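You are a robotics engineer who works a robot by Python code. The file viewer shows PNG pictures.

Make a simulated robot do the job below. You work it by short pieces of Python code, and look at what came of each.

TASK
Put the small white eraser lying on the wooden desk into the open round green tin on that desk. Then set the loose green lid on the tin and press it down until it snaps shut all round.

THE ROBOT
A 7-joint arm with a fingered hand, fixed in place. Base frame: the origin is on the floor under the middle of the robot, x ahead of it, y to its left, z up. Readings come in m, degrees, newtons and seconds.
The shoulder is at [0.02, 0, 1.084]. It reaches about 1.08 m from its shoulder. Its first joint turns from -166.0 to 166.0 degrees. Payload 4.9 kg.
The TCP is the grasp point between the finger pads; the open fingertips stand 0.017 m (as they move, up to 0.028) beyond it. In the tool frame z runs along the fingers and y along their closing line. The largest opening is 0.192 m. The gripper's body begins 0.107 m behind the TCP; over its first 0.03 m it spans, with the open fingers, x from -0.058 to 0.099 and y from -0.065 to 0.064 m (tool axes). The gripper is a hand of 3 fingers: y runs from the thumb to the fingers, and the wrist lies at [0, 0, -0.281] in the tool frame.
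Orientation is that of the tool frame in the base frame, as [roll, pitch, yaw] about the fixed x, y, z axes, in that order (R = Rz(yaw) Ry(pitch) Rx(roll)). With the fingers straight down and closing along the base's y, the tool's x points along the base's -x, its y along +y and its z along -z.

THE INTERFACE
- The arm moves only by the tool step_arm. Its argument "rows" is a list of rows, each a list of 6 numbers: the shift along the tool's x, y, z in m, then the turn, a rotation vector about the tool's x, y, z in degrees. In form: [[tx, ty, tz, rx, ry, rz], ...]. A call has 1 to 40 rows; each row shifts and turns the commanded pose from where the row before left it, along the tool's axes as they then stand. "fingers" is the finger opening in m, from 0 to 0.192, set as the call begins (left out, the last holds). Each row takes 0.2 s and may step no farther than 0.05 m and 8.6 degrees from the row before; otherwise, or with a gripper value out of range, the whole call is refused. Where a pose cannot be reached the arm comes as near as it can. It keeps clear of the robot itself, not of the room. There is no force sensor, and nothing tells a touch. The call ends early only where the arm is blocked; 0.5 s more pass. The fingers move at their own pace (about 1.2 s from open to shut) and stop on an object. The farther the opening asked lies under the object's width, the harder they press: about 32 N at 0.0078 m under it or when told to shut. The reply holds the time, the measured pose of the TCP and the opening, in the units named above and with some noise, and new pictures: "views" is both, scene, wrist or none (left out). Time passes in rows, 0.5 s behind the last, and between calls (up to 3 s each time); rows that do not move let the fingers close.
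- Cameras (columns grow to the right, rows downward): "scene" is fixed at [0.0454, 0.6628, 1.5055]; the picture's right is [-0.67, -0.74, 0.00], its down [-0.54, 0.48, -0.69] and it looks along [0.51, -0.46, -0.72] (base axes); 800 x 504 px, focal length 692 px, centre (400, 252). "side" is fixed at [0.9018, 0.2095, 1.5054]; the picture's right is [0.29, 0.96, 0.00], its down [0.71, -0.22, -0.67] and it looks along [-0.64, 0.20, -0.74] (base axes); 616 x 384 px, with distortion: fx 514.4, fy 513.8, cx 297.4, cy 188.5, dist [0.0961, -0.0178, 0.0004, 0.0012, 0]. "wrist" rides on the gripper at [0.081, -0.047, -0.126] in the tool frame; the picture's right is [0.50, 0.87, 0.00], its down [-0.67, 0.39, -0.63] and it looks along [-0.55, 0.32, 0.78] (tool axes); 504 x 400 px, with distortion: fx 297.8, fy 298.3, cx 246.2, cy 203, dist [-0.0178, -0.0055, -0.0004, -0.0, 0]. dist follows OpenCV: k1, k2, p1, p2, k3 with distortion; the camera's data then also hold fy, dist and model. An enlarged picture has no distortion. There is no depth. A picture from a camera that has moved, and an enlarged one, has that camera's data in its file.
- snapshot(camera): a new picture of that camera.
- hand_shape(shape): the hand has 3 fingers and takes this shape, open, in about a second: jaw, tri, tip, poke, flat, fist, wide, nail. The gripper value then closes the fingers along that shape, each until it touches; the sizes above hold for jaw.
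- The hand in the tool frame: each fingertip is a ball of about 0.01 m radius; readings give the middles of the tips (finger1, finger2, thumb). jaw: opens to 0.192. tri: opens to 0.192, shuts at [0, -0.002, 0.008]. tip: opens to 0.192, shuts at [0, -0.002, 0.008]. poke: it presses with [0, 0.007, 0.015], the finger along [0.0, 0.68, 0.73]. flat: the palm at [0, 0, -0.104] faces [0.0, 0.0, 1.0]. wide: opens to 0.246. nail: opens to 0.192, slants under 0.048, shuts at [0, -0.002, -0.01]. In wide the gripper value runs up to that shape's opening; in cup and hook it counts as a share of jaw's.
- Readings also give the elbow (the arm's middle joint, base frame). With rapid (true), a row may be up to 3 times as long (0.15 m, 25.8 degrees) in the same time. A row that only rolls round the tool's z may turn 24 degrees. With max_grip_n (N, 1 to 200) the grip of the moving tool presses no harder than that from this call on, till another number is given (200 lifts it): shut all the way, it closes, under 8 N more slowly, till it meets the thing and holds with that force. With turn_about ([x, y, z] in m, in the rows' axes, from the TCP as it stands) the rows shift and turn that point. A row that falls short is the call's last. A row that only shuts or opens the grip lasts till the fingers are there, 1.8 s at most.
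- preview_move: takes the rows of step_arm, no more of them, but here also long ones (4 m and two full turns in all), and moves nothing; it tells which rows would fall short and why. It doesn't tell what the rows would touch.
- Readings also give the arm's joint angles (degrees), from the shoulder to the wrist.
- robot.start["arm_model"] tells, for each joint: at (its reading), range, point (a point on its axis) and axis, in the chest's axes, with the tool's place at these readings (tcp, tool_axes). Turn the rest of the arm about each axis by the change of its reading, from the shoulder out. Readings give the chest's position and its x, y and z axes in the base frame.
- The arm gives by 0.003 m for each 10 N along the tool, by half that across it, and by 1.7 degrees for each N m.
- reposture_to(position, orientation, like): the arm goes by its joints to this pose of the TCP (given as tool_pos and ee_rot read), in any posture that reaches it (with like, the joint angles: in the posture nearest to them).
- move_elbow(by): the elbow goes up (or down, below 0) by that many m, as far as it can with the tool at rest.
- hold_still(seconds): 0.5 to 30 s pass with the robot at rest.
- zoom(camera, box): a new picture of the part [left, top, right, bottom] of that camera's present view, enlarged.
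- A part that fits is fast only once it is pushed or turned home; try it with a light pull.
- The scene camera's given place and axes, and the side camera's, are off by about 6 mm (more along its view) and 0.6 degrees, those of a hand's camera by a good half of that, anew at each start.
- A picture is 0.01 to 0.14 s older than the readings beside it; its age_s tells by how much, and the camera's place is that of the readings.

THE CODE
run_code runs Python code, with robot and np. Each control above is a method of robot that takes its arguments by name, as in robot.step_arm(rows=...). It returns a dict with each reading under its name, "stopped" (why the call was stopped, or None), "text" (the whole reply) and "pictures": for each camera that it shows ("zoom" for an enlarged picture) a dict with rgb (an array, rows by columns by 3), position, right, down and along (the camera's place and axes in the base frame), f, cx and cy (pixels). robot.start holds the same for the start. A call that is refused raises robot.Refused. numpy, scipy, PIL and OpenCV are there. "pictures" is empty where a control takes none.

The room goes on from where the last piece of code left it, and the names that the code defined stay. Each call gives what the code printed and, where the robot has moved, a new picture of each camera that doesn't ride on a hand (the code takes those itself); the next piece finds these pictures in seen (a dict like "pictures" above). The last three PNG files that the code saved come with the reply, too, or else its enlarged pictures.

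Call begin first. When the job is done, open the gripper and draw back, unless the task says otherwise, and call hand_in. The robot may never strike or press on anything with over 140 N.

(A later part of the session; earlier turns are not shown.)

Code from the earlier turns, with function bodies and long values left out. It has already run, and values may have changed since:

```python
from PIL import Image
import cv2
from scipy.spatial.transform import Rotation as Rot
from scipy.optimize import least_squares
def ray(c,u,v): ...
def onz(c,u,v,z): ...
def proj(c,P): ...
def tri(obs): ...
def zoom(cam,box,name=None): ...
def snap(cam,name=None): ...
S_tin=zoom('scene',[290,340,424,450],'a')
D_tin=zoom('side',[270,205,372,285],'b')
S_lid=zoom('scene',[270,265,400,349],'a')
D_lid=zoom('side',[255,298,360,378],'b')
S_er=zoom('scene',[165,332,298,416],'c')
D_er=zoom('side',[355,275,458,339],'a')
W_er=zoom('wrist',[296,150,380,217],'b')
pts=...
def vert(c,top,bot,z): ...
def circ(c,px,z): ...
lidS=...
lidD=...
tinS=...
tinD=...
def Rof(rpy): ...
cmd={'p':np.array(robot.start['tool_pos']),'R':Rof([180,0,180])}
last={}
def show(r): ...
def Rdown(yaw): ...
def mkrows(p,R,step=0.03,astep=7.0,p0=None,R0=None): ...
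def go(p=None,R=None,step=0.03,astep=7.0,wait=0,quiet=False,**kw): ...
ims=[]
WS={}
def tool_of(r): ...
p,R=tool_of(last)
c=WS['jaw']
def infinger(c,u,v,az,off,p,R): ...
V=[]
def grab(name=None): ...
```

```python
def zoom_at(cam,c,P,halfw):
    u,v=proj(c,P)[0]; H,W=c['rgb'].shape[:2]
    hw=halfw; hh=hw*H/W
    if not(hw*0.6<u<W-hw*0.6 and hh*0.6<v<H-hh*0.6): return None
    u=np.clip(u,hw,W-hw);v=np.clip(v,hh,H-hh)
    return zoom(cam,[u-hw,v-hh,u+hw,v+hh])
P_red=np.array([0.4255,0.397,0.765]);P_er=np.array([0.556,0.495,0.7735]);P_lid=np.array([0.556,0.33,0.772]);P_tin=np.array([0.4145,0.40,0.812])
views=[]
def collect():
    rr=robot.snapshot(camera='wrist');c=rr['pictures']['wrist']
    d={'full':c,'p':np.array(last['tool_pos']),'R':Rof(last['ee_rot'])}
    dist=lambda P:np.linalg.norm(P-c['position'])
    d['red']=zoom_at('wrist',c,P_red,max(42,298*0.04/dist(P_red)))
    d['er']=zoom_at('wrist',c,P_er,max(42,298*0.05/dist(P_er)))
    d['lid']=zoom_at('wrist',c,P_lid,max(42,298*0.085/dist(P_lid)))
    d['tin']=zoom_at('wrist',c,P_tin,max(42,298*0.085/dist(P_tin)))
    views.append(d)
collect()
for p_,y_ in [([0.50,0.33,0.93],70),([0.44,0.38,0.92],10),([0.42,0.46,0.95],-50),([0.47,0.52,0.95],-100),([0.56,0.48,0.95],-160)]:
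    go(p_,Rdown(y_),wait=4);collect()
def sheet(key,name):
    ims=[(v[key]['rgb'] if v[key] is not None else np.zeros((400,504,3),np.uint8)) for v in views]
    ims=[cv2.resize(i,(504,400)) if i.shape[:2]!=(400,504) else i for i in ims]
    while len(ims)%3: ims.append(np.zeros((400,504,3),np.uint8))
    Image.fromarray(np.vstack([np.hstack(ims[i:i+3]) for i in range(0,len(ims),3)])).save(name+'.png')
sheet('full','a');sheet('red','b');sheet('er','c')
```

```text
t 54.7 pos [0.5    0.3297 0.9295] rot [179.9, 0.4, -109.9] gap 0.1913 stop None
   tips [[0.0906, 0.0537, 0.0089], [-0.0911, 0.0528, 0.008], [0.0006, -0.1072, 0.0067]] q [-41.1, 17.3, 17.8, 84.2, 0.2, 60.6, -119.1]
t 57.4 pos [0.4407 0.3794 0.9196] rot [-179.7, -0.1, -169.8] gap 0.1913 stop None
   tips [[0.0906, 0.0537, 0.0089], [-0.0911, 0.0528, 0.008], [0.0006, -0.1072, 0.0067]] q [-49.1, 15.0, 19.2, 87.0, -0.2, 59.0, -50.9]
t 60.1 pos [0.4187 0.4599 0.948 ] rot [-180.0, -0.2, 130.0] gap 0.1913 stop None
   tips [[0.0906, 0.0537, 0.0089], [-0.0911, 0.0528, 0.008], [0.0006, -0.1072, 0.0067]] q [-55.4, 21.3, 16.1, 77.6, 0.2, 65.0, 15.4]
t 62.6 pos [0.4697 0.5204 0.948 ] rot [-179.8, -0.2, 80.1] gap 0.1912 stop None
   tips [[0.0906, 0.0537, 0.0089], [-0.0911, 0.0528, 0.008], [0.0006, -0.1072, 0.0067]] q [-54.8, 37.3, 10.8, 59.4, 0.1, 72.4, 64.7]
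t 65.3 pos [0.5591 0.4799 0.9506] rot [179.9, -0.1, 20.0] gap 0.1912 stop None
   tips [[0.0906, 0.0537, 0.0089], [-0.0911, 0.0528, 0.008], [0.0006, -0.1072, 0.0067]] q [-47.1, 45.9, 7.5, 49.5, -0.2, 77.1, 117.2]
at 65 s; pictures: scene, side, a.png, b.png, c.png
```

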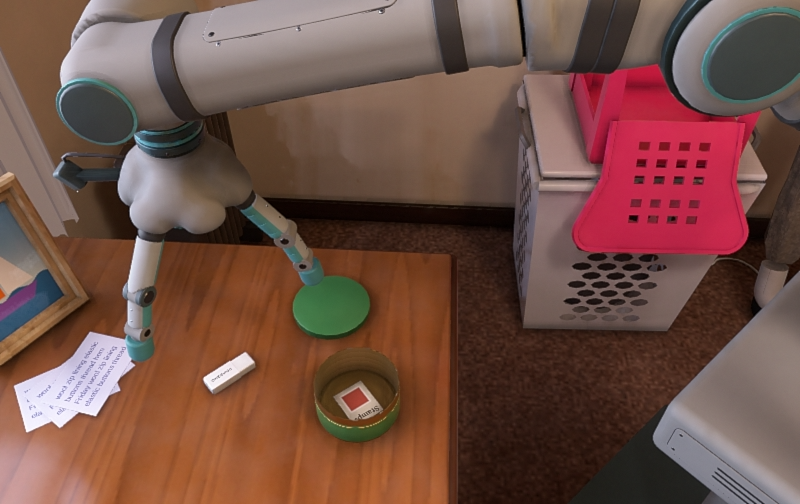

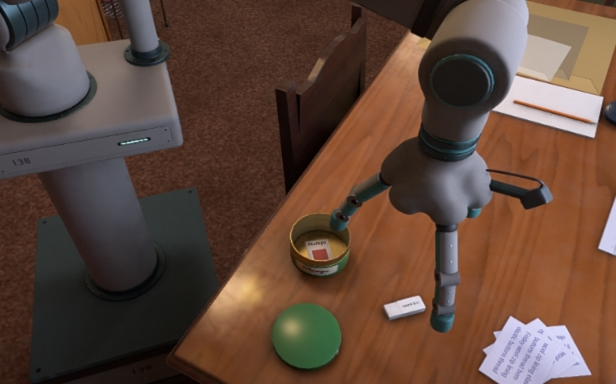

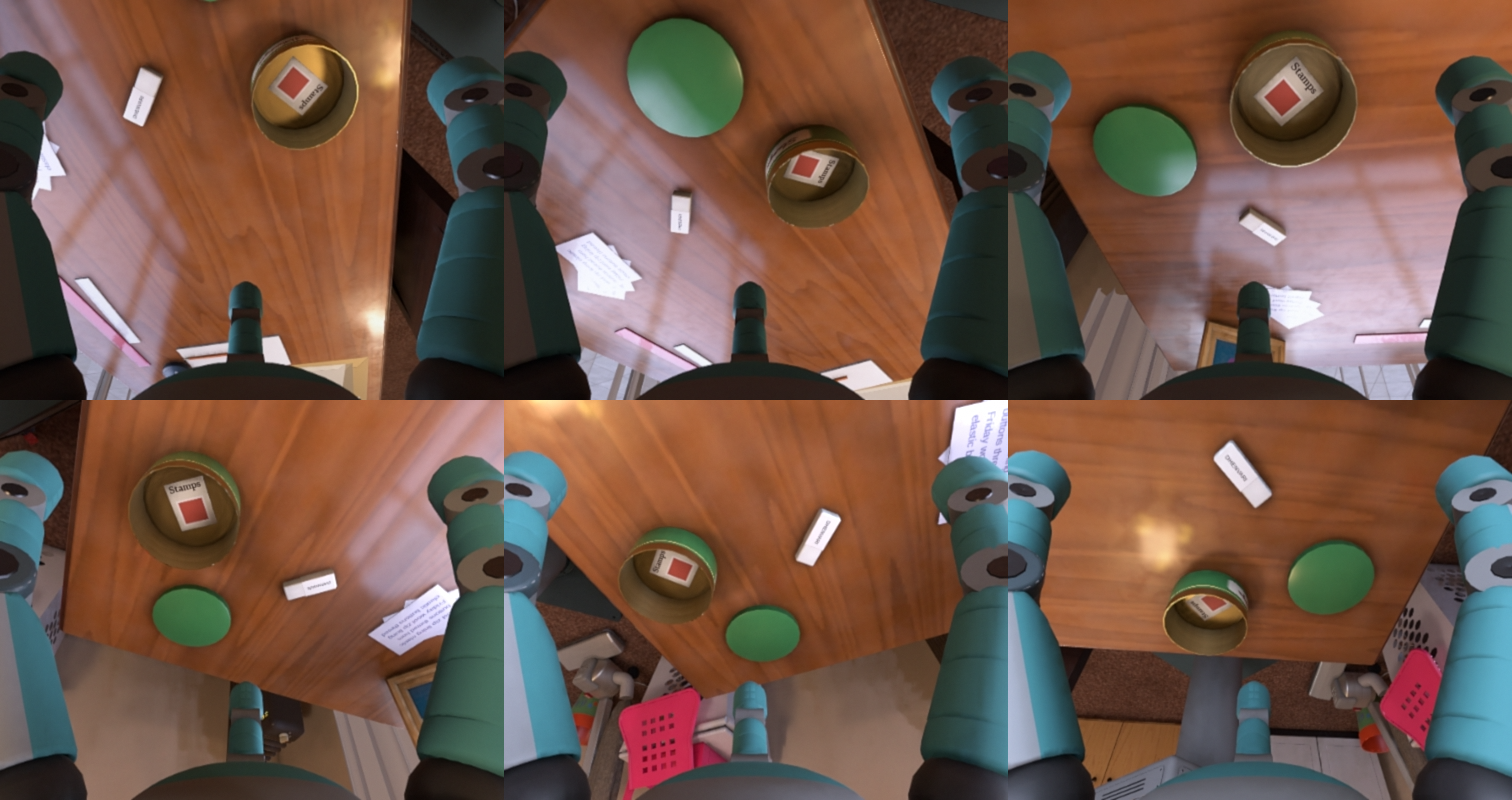

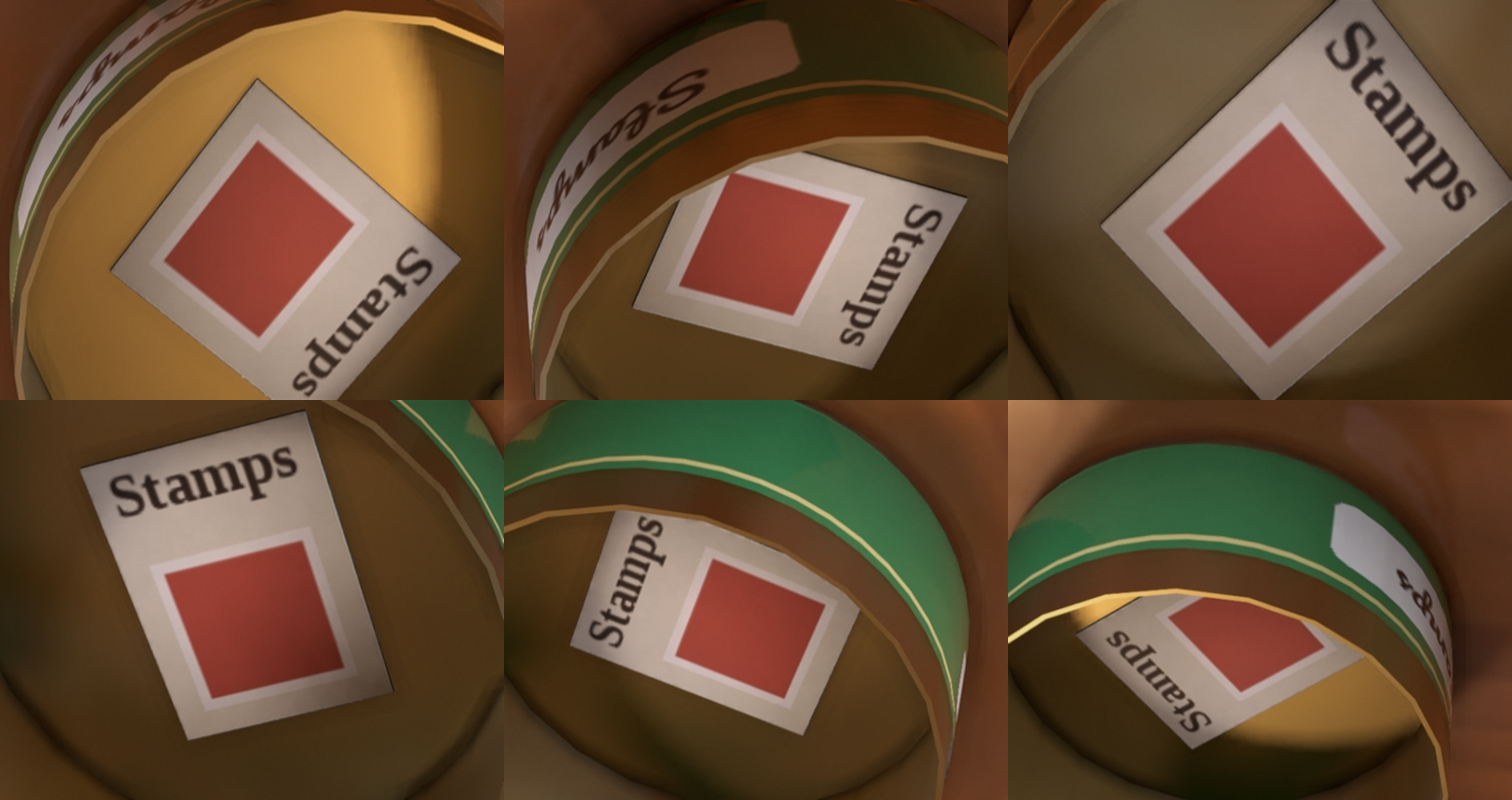

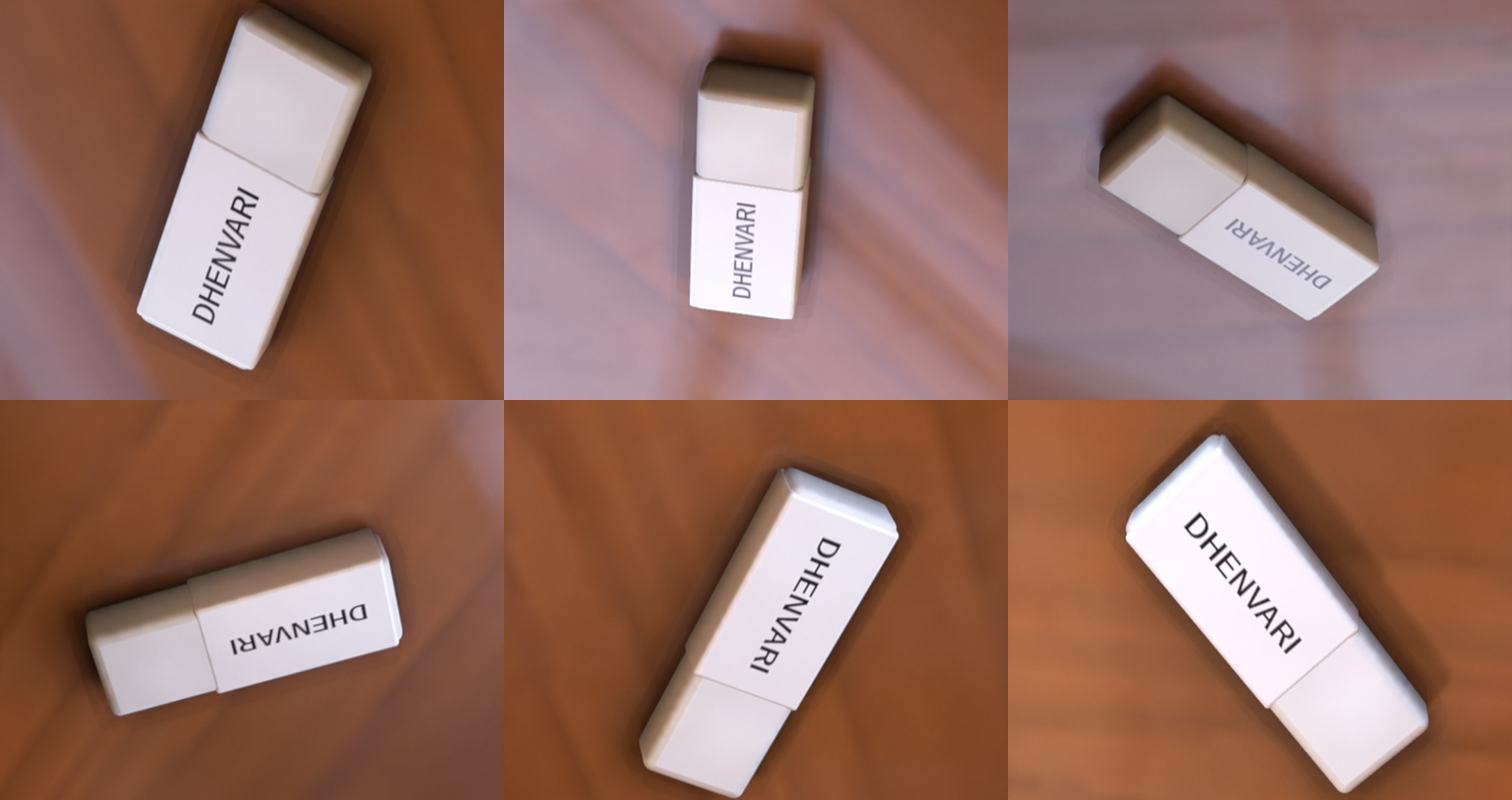

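```python
offs=[(0,0),(504,0),(1008,0),(0,400),(504,400),(1008,400)]
red=[{'TL':(354,224),'TR':(260,337),'BR':(164,261),'BL':(259,141)},
{'TL':(850,206),'TR':(794,315),'BR':(680,285),'BL':(731,174)},
{'TL':(1281,121),'TR':(1385,248),'BR':(1270,347),'BL':(1164,231)},
{'TL':(165,575),'TR':(303,541),'BR':(344,667),'BL':(212,698)},
{'TL':(675,654),'TR':(714,560),'BR':(825,605),'BL':(786,698)},
{'TL':(1241,692),'TR':(1168,617),'BL':(1324,647)}]
er=[{'Dt':(192,315),'Db':(212,325),'It':(239,187),'Ib':(259,197)},
{'Dt':(733,297),'Db':(751,299),'It':(737,204),'Ib':(755,205)},
{'Dt':(1321,290),'Db':(1332,280),'It':(1225,229),'Ib':(1236,218)},
{'Dt':(368,619),'Db':(365,603),'It':(235,655),'Ib':(231,639)},
{'Dt':(841,546),'Db':(821,537),'It':(768,673),'Ib':(750,665)},
{'Dt':(1200,513),'Db':(1184,528),'It':(1301,639),'Ib':(1285,654)}]
obs=[]
for i,v in enumerate(views):
    for key,tab in (('red',red),('er',er)):
        H,W=v[key]['rgb'].shape[:2]
        for k,(a,b) in tab[i].items(): obs.append(('wrist',i,v[key],k,(a-offs[i][0])*W/504,(b-offs[i][1])*H/400))
for k,uv in {'TL':(456,279),'TR':(376,326),'BR':(329,264),'BL':(409,217)}.items(): obs.append(('scene',-1,S_tin,k,*uv))
for k,uv in {'TL':(263,220),'TR':(332,209)}.items(): obs.append(('side',-1,D_tin,k,*uv))
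for k,uv in {'Dt':(277,288),'Db':(287,300),'It':(392,214),'Ib':(403,226)}.items(): obs.append(('scene',-1,S_er,k,*uv))
for k,uv in {'Dt':(386,169),'Db':(380,157),'It':(290,196),'Ib':(285,183)}.items(): obs.append(('side',-1,D_er,k,*uv))
names=['TL','TR','BR','BL','Dt','Db','It','Ib']
def adj(c,e):
    M=np.stack([c['right'],c['down'],c['along']],1)
    M2=M@Rot.from_rotvec(e[3:]).as_matrix()
    d=dict(c);d['position']=np.array(c['position'])+M@e[:3];d['right'],d['down'],d['along']=M2.T
    return d
X0=np.array([tri([(o[2],o[4],o[5]) for o in obs if o[3]==n])[0] for n in names])
ci={'wrist':0,'scene':1,'side':2}
def res(x):
    e=x[:18].reshape(3,6);X=x[18:42].reshape(8,3);pv=x[42:].reshape(-1,6);r=[]
    for cam,i,c,k,u,v in obs:
        d=adj(c,e[ci[cam]]+(pv[i] if i>=0 else 0))
        r+=list((proj(d,X[names.index(k)])[0]-[u,v])/1.5)
    r+=list(e[0,:3]/0.003)+list(e[0,3:]/0.006)
    for j in (1,2): r+=list(e[j,:3]/0.006)+list(e[j,3:]/0.01)
    r+=list((pv[:,:3]/0.0003).ravel())+list((pv[:,3:]/0.001).ravel())
    return np.array(r)
sol=least_squares(res,np.concatenate([np.zeros(18),X0.ravel(),np.zeros(36)]),x_scale=0.001)
CE=sol.x[:18].reshape(3,6);XP=sol.x[18:42].reshape(8,3)
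print(CE);print(XP);print(X0);print('rms',np.sqrt(np.mean(sol.fun[:2*len(obs)]**2))*1.5);print(sol.x[42:].reshape(-1,6))
cov=np.linalg.inv(sol.jac.T@sol.jac);print(np.sqrt(np.diag(cov))[:42])
fix=lambda c,cam:adj(c,CE[ci[cam]])
sheet('tin','a');sheet('lid','b')
```

```text
[[ 0.0013 -0.002  -0.0019 -0.002  -0.0032 -0.0043]
 [-0.0018 -0.0016  0.0035  0.0048 -0.0013 -0.0025]
 [ 0.     -0.0005 -0.0009  0.0011  0.0006 -0.0012]]
[[0.4114 0.3872 0.7743]
 [0.4143 0.4123 0.7745]
 [0.4374 0.4096 0.7743]
 [0.4346 0.3846 0.7745]
 [0.5603 0.5162 0.7814]
 [0.5564 0.5162 0.7811]
 [0.5601 0.4887 0.7812]
 [0.5562 0.4887 0.781 ]]
[[0.4111 0.3878 0.7741]
 [0.4141 0.4127 0.7743]
 [0.4369 0.4105 0.7746]
 [0.434  0.3854 0.775 ]
 [0.5597 0.5158 0.7815]
 [0.5559 0.5159 0.7813]
 [0.5594 0.4885 0.7815]
 [0.5556 0.4885 0.7812]]
rms 0.5697924645948189
[[-0.     -0.0001  0.0001  0.0001 -0.      0.    ]
 [ 0.0001  0.0001 -0.0002 -0.0006  0.      0.0001]
 [ 0.      0.      0.     -0.0001  0.0002 -0.0001]
 [-0.0001  0.0001  0.0003 -0.0003 -0.0007 -0.0001]
 [-0.     -0.0002 -0.0002  0.001  -0.0003  0.0003]
 [ 0.0001  0.0001  0.     -0.0002  0.0007 -0.0004]]
[0.0009 0.0019 0.002  0.0019 0.0028 0.003  0.0046 0.0048 0.0034 0.0057
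 0.0053 0.0035 0.0048 0.0049 0.0032 0.0055 0.0053 0.0045 0.0004 0.0004
 0.0032 0.0004 0.0003 0.0032 0.0003 0.0003 0.0032 0.0003 0.0003 0.0032
 0.0005 0.0005 0.0032 0.0005 0.0005 0.0032 0.0004 0.0004 0.0032 0.0004
 0.0004 0.0032]
at 65 s; pictures: a.png, b.png
```

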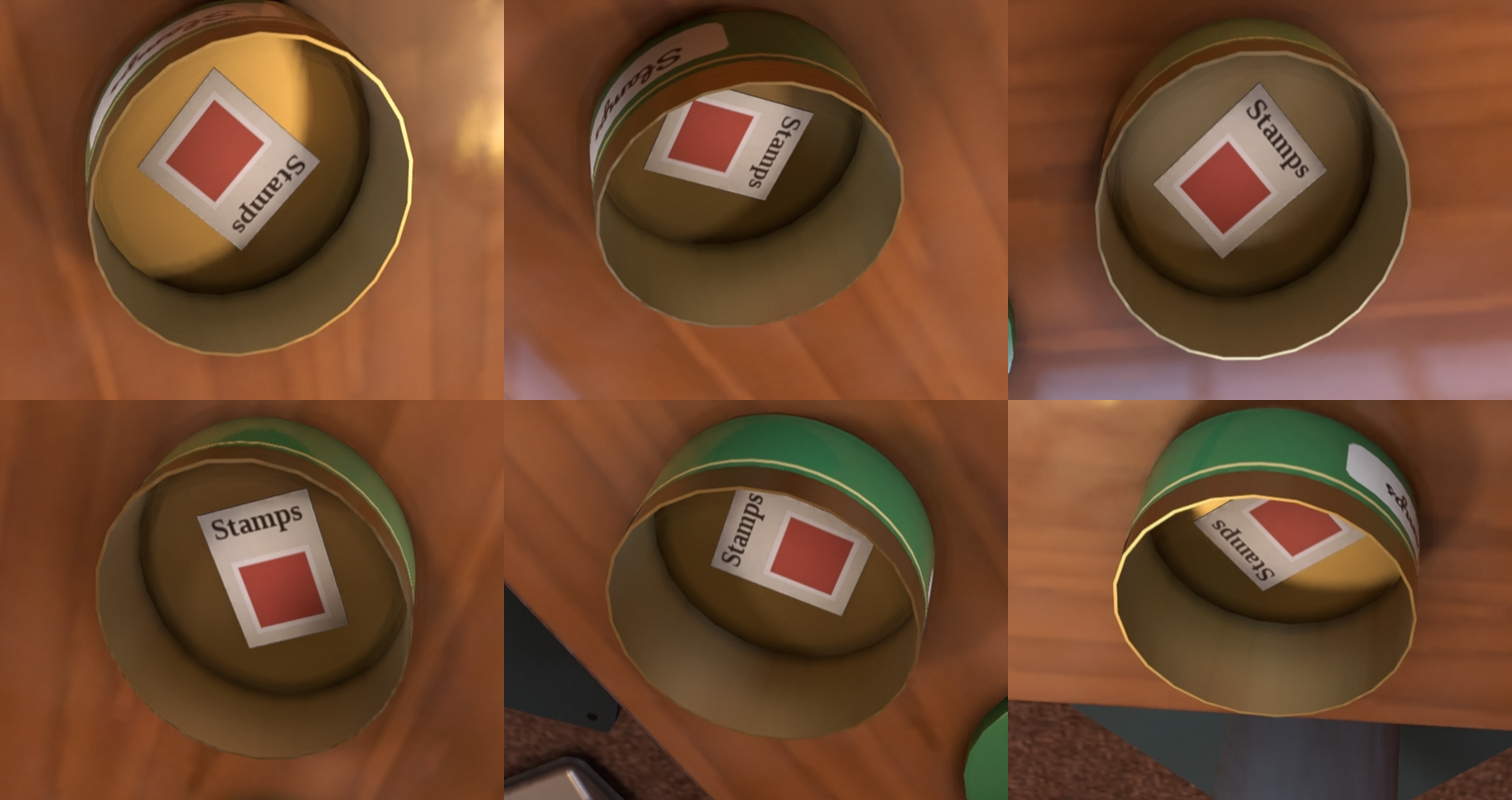

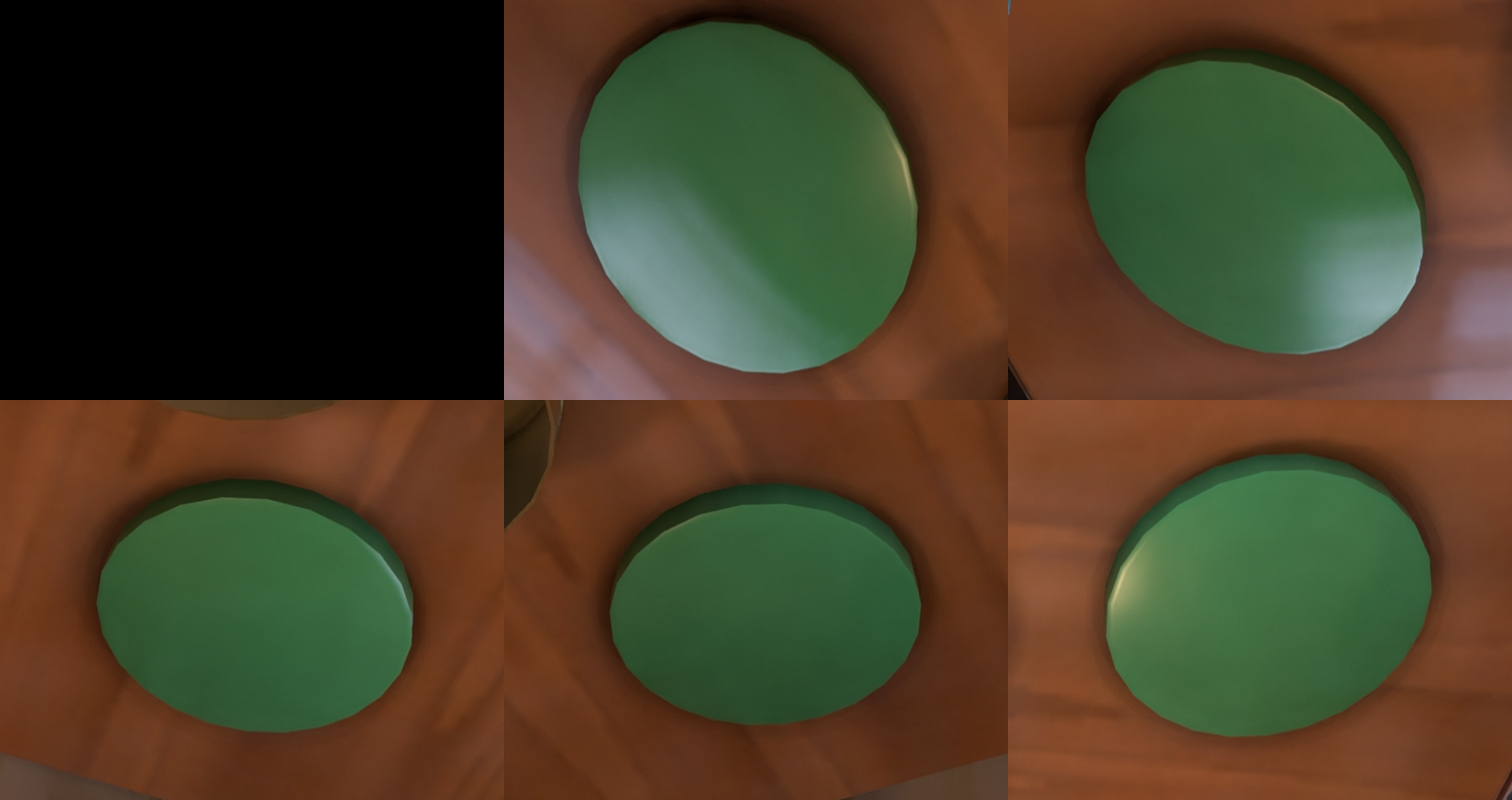

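```python
def tilted(yaw,ang,az):
    ax=np.array([np.cos(np.radians(az)),np.sin(np.radians(az)),0])
    return Rot.from_rotvec(ax*np.radians(ang))*Rdown(yaw)
R1=tilted(-90,30,30)
print(R1.apply([-0.55,0.32,0.78]),R1.apply([0,0,1]))
go([0.49,0.45,0.97],Rdown(-90),wait=0)
go([0.47,0.48,0.97],R1,wait=4);collect()
go([0.47,0.42,0.97],Rdown(0),wait=0)
R2=tilted(20,30,140)
print(R2.apply([-0.55,0.32,0.78]),R2.apply([0,0,1]))
go([0.45,0.40,0.97],R2,wait=4);collect()
im=[views[i][k]['rgb'] if views[i][k] is not None else np.zeros((400,504,3),np.uint8) for i in (6,7) for k in ('full','red','er')]
print([i.shape for i in im])
im=[cv2.resize(i,(504,400)) for i in im]
Image.fromarray(np.vstack([np.hstack(im[:3]),np.hstack(im[3:])])).save('a.png')
```

```text
[ 0.0824 -0.1384 -0.9937] [-0.25   0.433 -0.866]
t 67.8 pos [0.4897 0.4494 0.9703] rot [-179.8, 0.1, 90.3] gap 0.1912 stop None
   tips [[0.0906, 0.0537, 0.0089], [-0.0911, 0.0528, 0.008], [0.0006, -0.1072, 0.0067]] q [-49.8, 28.4, 13.3, 67.3, 0.1, 71.1, 49.5]
t 69.6 pos [0.4689 0.4795 0.9687] rot [-163.7, -25.6, 86.3] gap 0.1908 stop None
   tips [[0.0906, 0.0537, 0.0089], [-0.0911, 0.0528, 0.008], [0.0001, -0.1057, 0.0073]] q [-39.8, 26.9, 14.8, 68.3, 32.1, 68.1, 28.1]
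t 73.0 pos [0.4699 0.4195 0.9695] rot [179.9, 0.0, 179.9] gap 0.1908 stop None
   tips [[0.0906, 0.0537, 0.0089], [-0.0911, 0.0528, 0.008], [0.0001, -0.1057, 0.0073]] q [-49.4, 20.2, 18.0, 73.7, 0.1, 68.1, -40.6]
[ 0.1019  0.1248 -0.9937] [-0.3214 -0.383  -0.866 ]
t 75.1 pos [0.4499 0.4004 0.9694] rot [-164.0, -25.5, -163.7] gap 0.1908 stop None
   tips [[0.0906, 0.0537, 0.0089], [-0.0911, 0.0528, 0.008], [0.0001, -0.1057, 0.0073]] q [-49.6, 47.5, 8.1, 48.3, -0.1, 106.1, -60.4]
[(400, 504, 3), (396, 504, 3), (396, 504, 3), (400, 504, 3), (396, 504, 3), (396, 504, 3)]
at 75 s; pictures: scene, side, a.png
```

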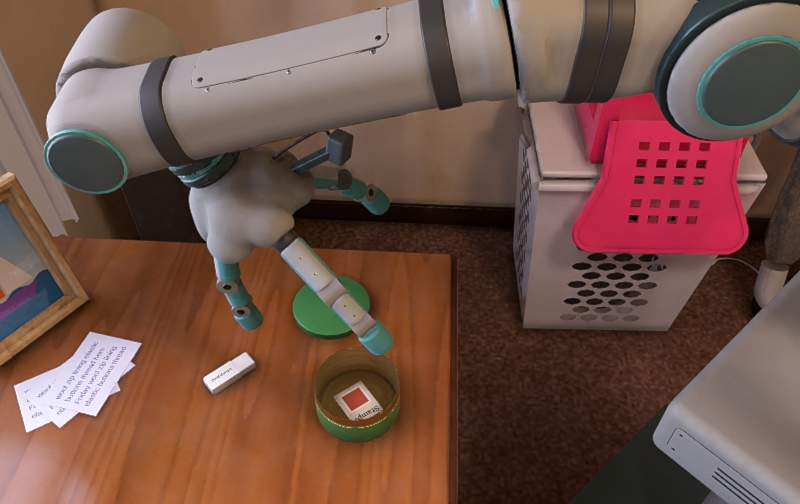

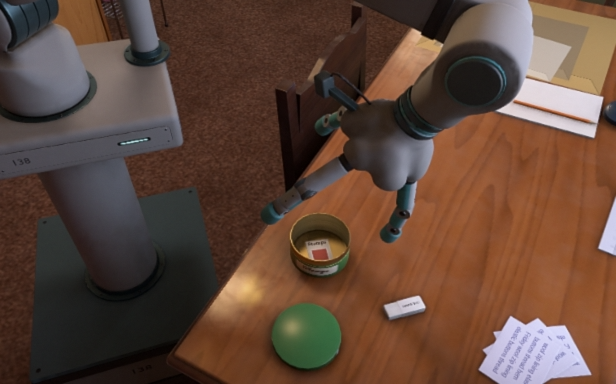

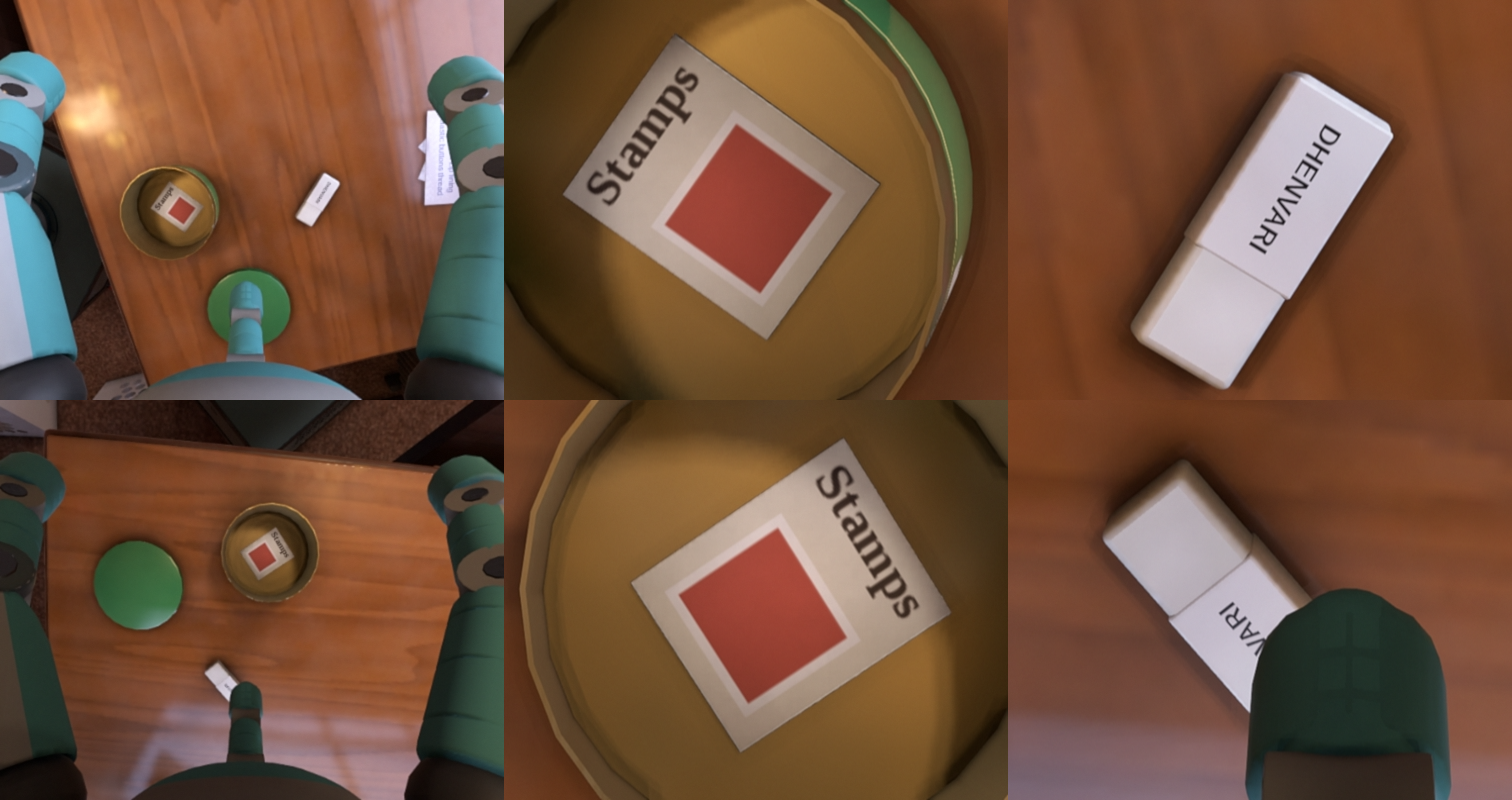

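```python
def addobs(i,key,off,tab):
    c=views[i][key];H,W=c['rgb'].shape[:2]
    for k,(a,b) in tab.items(): obs.append(('wrist',i,c,k,(a-off[0])*W/504,(b-off[1])*H/400))
addobs(6,'red',(504,0),{'TL':(666,224),'TR':(737,124),'BR':(832,193),'BL':(760,293)})
addobs(6,'er',(1008,0),{'Dt':(1341,134),'Db':(1324,124),'It':(1266,255),'Ib':(1249,245)})
addobs(7,'red',(504,400),{'TL':(778,528),'TR':(847,637),'BR':(749,703),'BL':(679,595)})
addobs(7,'er',(1008,400),{'It':(1219,613),'Ib':(1233,602)})
sol=least_squares(res,np.concatenate([sol.x[:78],np.zeros(12)]),x_scale=0.001)
CE=sol.x[:18].reshape(3,6);XP=sol.x[18:42].reshape(8,3)
print(CE);print(XP);print('rms',np.sqrt(np.mean(sol.fun[:2*len(obs)]**2))*1.5);print(sol.x[42:].reshape(-1,6))
cov=np.linalg.inv(sol.jac.T@sol.jac);print(np.sqrt(np.diag(cov))[18:24])
for k,v in pts.items():
    print(k,tri([(fix(S_er,'scene'),*v[0]),(fix(D_er,'side'),*v[1]),(fix(W_er,'wrist'),*v[2])]))
zt=XP[4:,2].mean()
for p in [(484,123),(539,180)]: print(onz(fix(S_er,'scene'),*p,zt))
def circ3(sets,z0):
    def f(x):
        r=[]
        for c,px in sets:
            P=np.array([onz(c,u,v,x[2]) for u,v in px]); r+=list(np.hypot(P[:,0]-x[0],P[:,1]-x[1])-x[3])
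        return np.array(r)
    P=np.array([onz(sets[0][0],u,v,z0) for u,v in sets[0][1]])
    s=least_squares(f,[*P.mean(0)[:2],z0,0.05],x_scale=0.001);return s.x,np.abs(s.fun).max()
print('lid',circ3([(fix(S_lid,'scene'),lidS),(fix(D_lid,'side'),lidD)],0.78))
print('tin',circ3([(fix(S_tin,'scene'),tinS),(fix(D_tin,'side'),tinD)],0.82))
go([0.52,0.45,0.95],Rdown(0))
go([0.55,0.49,0.90],Rdown(-90),fingers=0.07,wait=4)
```

```text
[[ 0.0008 -0.0021 -0.0017 -0.0016 -0.0008 -0.0068]
 [-0.0017 -0.0015  0.0033  0.0052 -0.0019 -0.0054]
 [ 0.0002 -0.0006 -0.0011  0.0005 -0.0001 -0.004 ]]
[[0.4116 0.387  0.774 ]
 [0.4145 0.412  0.7741]
 [0.4375 0.4095 0.774 ]
 [0.4348 0.3844 0.7742]
 [0.56   0.5164 0.7811]
 [0.5562 0.5165 0.7808]
 [0.56   0.489  0.7809]
 [0.5561 0.489  0.7807]]
rms 0.5563794848872287
[[-0.     -0.0001  0.0001  0.0002  0.0001  0.    ]
 [-0.      0.0001 -0.0002 -0.0006 -0.0004 -0.    ]
 [-0.      0.0001  0.     -0.0003 -0.     -0.0002]
 [-0.0002  0.0001  0.0003 -0.0004 -0.0008 -0.0001]
 [-0.0001 -0.0002 -0.0002  0.001  -0.0005  0.0003]
 [ 0.0001  0.     -0.     -0.0002  0.0006 -0.0004]
 [ 0.      0.      0.     -0.0001  0.0001  0.0003]
 [ 0.0002 -0.0001  0.      0.0003  0.001   0.    ]]
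[0.0004 0.0003 0.001  0.0003 0.0003 0.001 ]
A (array([0.5693, 0.5208, 0.7797]), [0.0002, 0.0003, 0.0004])
B (array([0.569 , 0.4831, 0.7796]), [0.0005, 0.0002, 0.0006])
C (array([0.5468, 0.4833, 0.7796]), [0.0003, 0.0006, 0.0008])
D (array([0.5472, 0.521 , 0.7797]), [0.0005, 0.0006, 0.0008])
[0.567  0.4621 0.7809]
[0.547  0.4614 0.7809]
lid (array([0.5587, 0.3305, 0.7792, 0.0522]), np.float64(0.0005099002922599738))
tin (array([0.4179, 0.3987, 0.8193, 0.0499]), np.float64(0.0011865775973824988))
t 76.8 pos [0.52   0.4487 0.9494] rot [-179.9, -0.2, 179.8] gap 0.1908 stop None
   tips [[0.0906, 0.0537, 0.0089], [-0.0911, 0.0528, 0.008], [0.0001, -0.1057, 0.0073]] q [-47.7, 32.2, 15.2, 61.4, 0.1, 71.2, -42.1]
t 80.3 pos [0.5512 0.4893 0.9001] rot [179.7, 0.1, 90.2] gap 0.0698 stop None
   tips [[0.0379, 0.0222, 0.007], [-0.0378, 0.0222, 0.0069], [-0.0002, -0.0445, 0.0084]] q [-48.2, 45.8, 12.3, 49.5, -0.2, 72.3, 48.2]
at 80 s; pictures: scene, side
```

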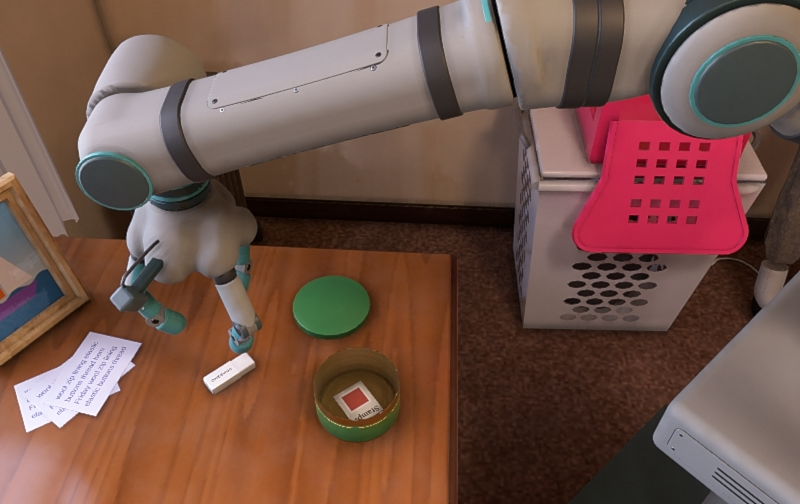

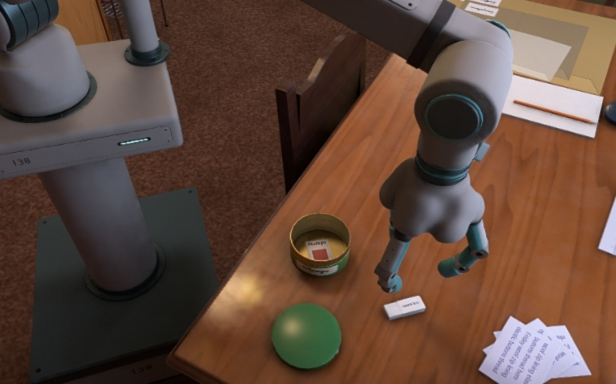

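```python
ZT=0.7692
def goto(p,R=None,tol=0.0005,n=2,**kw):
    # move, then trim the command so that the measured pose meets the aim
    R=cmd['R'] if R is None else R
    p=np.array(p,float)
    go(p,R,wait=2,quiet=True,**kw)
    for i in range(n):
        e=p-np.array(last['tool_pos']); er=R*Rof(last['ee_rot']).inv()
        if np.linalg.norm(e)<tol and er.magnitude()<np.radians(0.2): break
        go(cmd['p']+e,er*cmd['R'],wait=2,quiet=True)
    show(last)
go([0.565,0.4913,0.83],Rdown(-90.3),fingers=0.056,step=0.02)
goto([0.565,0.4913,0.803],Rdown(-90.3),step=0.01)
c=snap('wrist','a')
s=zoom('scene',[150,300,310,400],'b');d=zoom('side',[345,255,475,336],'c')
print(cmd['p'])
```

```text
t 81.6 pos [0.5635 0.4931 0.8306] rot [179.9, 0.2, 89.6] gap 0.0563 stop None
   tips [[0.0323, 0.0191, 0.0069], [-0.0322, 0.0195, 0.0068], [0.0, -0.0367, 0.0082]] q [-47.6, 52.8, 13.0, 46.0, -0.2, 68.3, 48.1]
t 84.2 pos [0.5654 0.4902 0.8023] rot [179.6, -0.2, 90.2] gap 0.0559 stop None
   tips [[0.0324, 0.0187, 0.009], [-0.0333, 0.0192, 0.0081], [0.0, -0.0367, 0.0082]] q [-47.4, 53.5, 14.3, 46.8, -0.2, 65.0, 47.4]
[0.565  0.4898 0.8025]
at 84 s; pictures: scene, side, a.png, b.png, c.png
```

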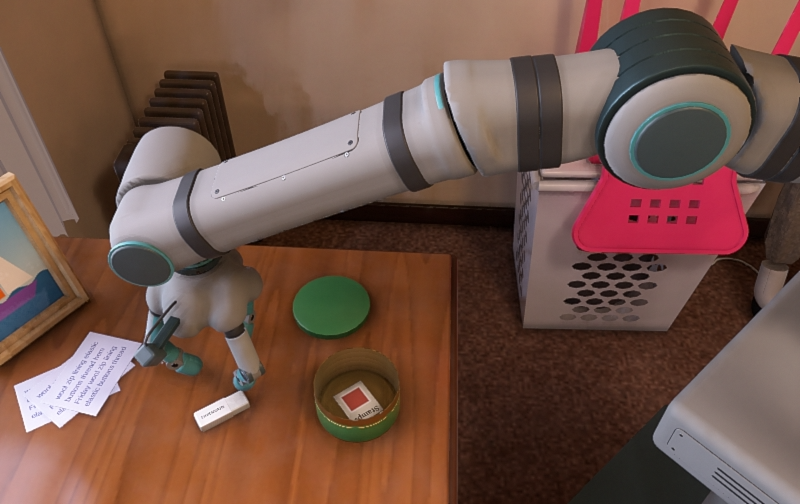

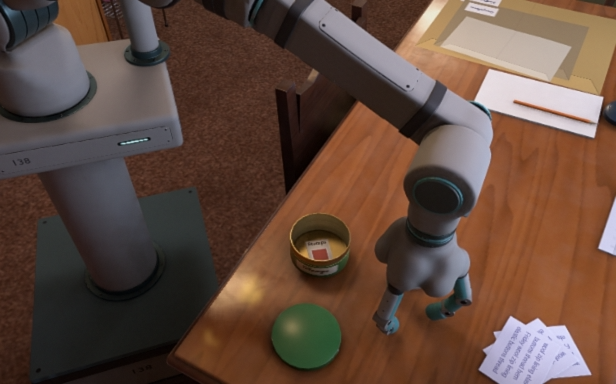

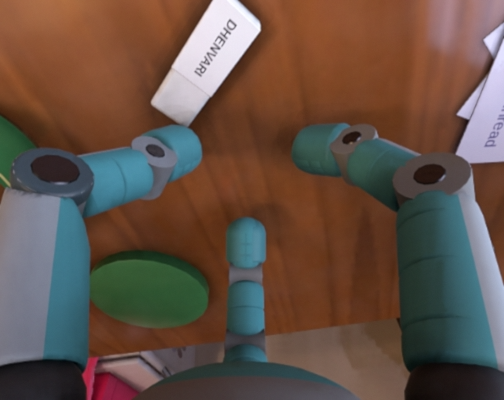

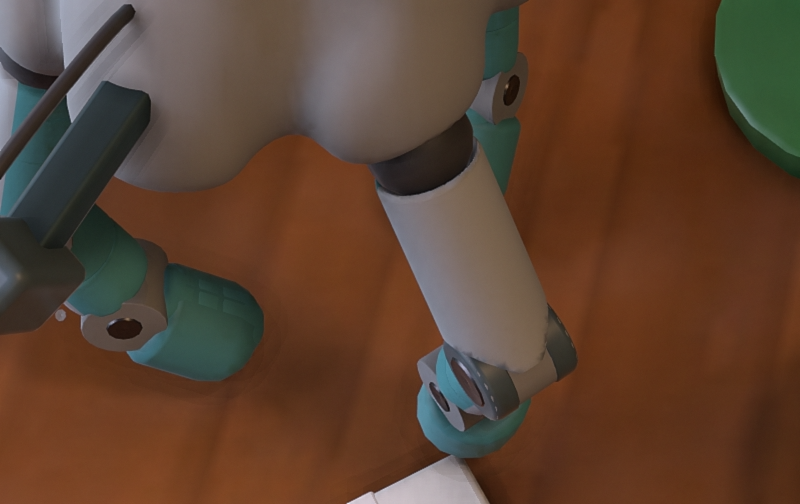

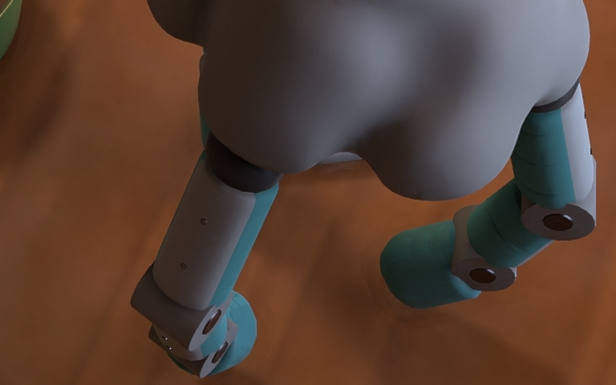

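```python
p,R=tool_of(last)
tipsW=p+R.apply(np.array(last['fingertips']))
print(tipsW)
def mark(c,P,rad=None,name=None,col=(255,255,0)):
    im=c['rgb'].copy()
    for X in np.atleast_2d(P):
        u,v=proj(c,X)[0]
        cv2.drawMarker(im,(int(u),int(v)),col,cv2.MARKER_CROSS,8,1)
        if rad: cv2.circle(im,(int(u),int(v)),int(c['f']*rad/((X-c['position'])@c['along'])),col,1)
    if name: Image.fromarray(im).save(name+'.png')
    return im
s=fix(zoom('scene',[140,340,300,440]),'scene');mark(s,tipsW,0.01,'a')
mark(fix(d,'side'),tipsW,0.01,'b')
W2=fix(zoom('wrist',[130,0,290,127],'c'),'wrist')
```

```text
[[0.584  0.5227 0.7935]
 [0.5848 0.457  0.7942]
 [0.5288 0.4901 0.7938]]
at 84 s; pictures: a.png, b.png, c.png
```

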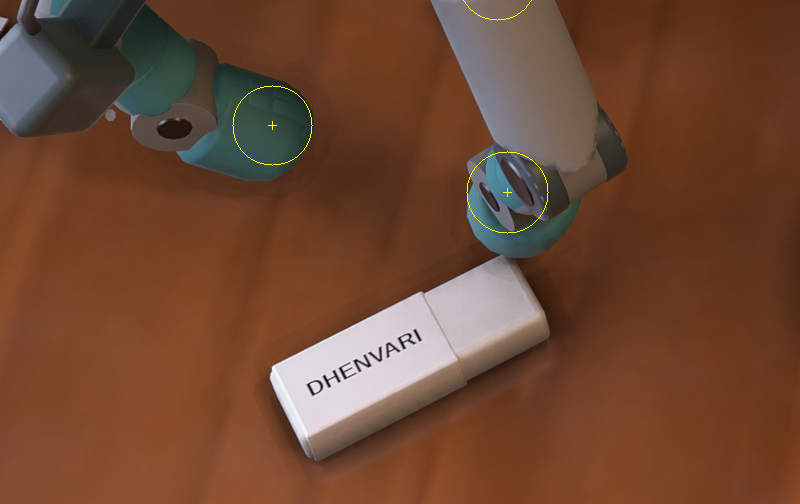

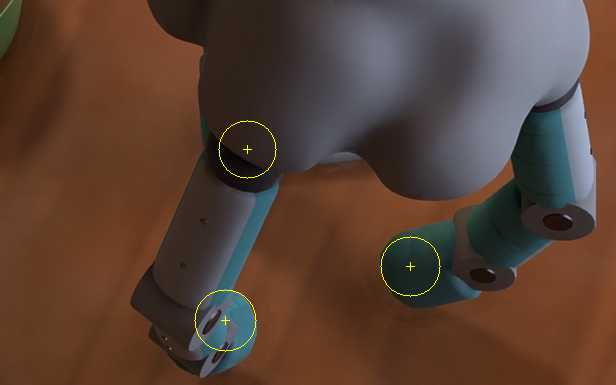

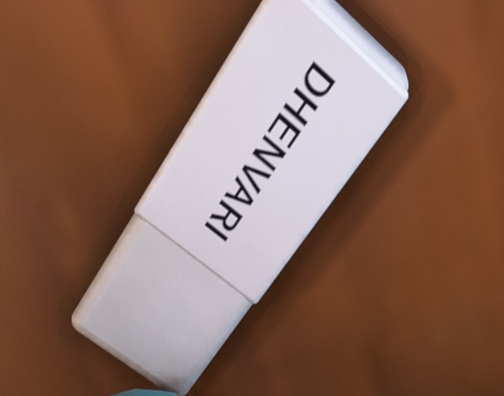

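```python
zt=0.7805
for k,uv in {'Dt':(335,80),'Db':(312,61),'It':(225,242),'Ib':(205,226),'B':(256,304),'C':(134,212),'A':(407,96)}.items(): print(k,onz(W2,*uv,zt))
for k,uv in {'A':(273,367),'B':(421,292),'C':(459,358),'D':(309,439),'e1':(505,257),'e2':(545,320)}.items(): print(k,onz(s,*uv,zt))
go(cmd['p']+[0,0,0.05],step=0.015,wait=3)
c=snap('wrist','a')
```

```text
Dt [0.5229 0.5529 0.7805]
Db [0.519  0.5533 0.7805]
It [0.5187 0.5252 0.7805]
Ib [0.5151 0.5259 0.7805]
B [0.5271 0.519  0.7805]
C [0.5049 0.5223 0.7805]
A [0.5326 0.5563 0.7805]
A [0.533  0.555  0.7805]
B [0.5275 0.5179 0.7805]
C [0.5058 0.5208 0.7805]
D [0.5106 0.5585 0.7805]
e1 [0.5224 0.4974 0.7805]
e2 [0.5011 0.4998 0.7805]
t 85.7 pos [0.5649 0.492  0.8535] rot [179.6, -0.2, 90.2] gap 0.0559 stop None
   tips [[0.0324, 0.0187, 0.009], [-0.0333, 0.0192, 0.0081], [0.0, -0.0367, 0.0082]] q [-47.4, 51.0, 12.6, 46.7, -0.2, 69.3, 47.4]
at 86 s; pictures: scene, side, a.png
```

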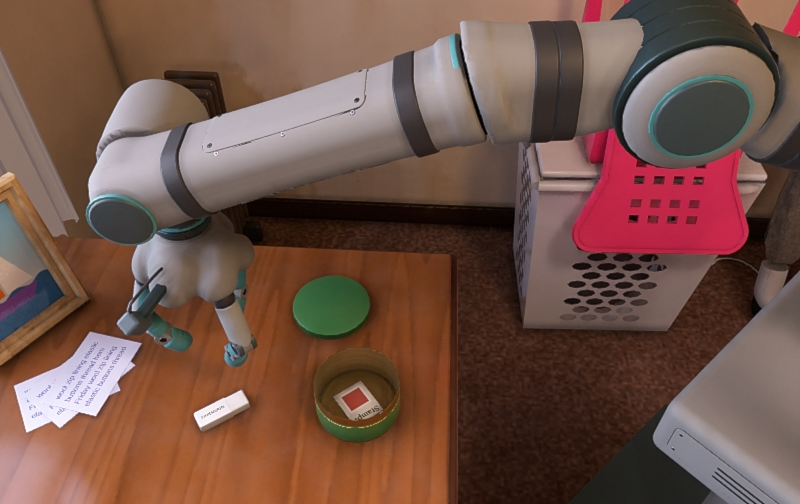

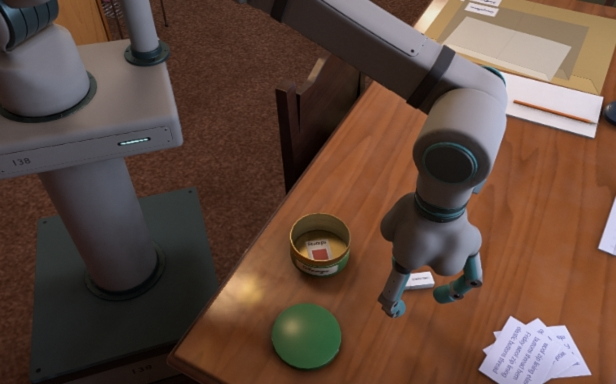

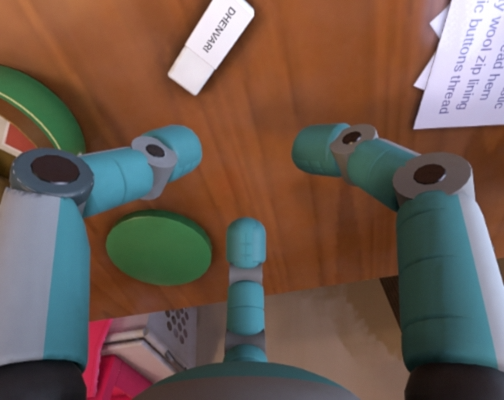

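```python
Re=Rdown(-98.4)
go([0.5241,0.5278,0.85],Re,step=0.015,wait=2)
i1=snap('wrist')['rgb']
go([0.5241,0.5278,0.82],Re,step=0.006,wait=2)
i2=snap('wrist')['rgb']
go([0.5241,0.5278,0.803],Re,step=0.004,wait=2)
c=fix(snap('wrist'),'wrist')
Image.fromarray(np.hstack([i1,i2,c['rgb']])).save('a.png')
W3=fix(zoom('wrist',[160,60,340,203],'b'),'wrist')
```

```text
t 87.0 pos [0.5252 0.5287 0.8516] rot [179.9, 0.1, 81.6] gap 0.0559 stop None
   tips [[0.0324, 0.0187, 0.009], [-0.0333, 0.0192, 0.0081], [0.0, -0.0367, 0.0082]] q [-51.7, 50.5, 13.0, 47.3, -0.1, 69.2, 60.1]
t 88.5 pos [0.5245 0.5276 0.8204] rot [180.0, 0.0, 81.6] gap 0.0559 stop None
   tips [[0.0324, 0.0187, 0.009], [-0.0333, 0.0192, 0.0081], [0.0, -0.0367, 0.0082]] q [-51.7, 52.0, 13.9, 47.3, 0.0, 66.7, 60.1]
t 90.0 pos [0.523  0.5276 0.8035] rot [180.0, 0.0, 81.6] gap 0.0559 stop None
   tips [[0.0324, 0.0187, 0.009], [-0.0333, 0.0192, 0.0081], [0.0, -0.0367, 0.0082]] q [-51.7, 53.0, 14.4, 47.3, 0.0, 65.3, 60.1]
at 90 s; pictures: scene, side, a.png, b.png
```

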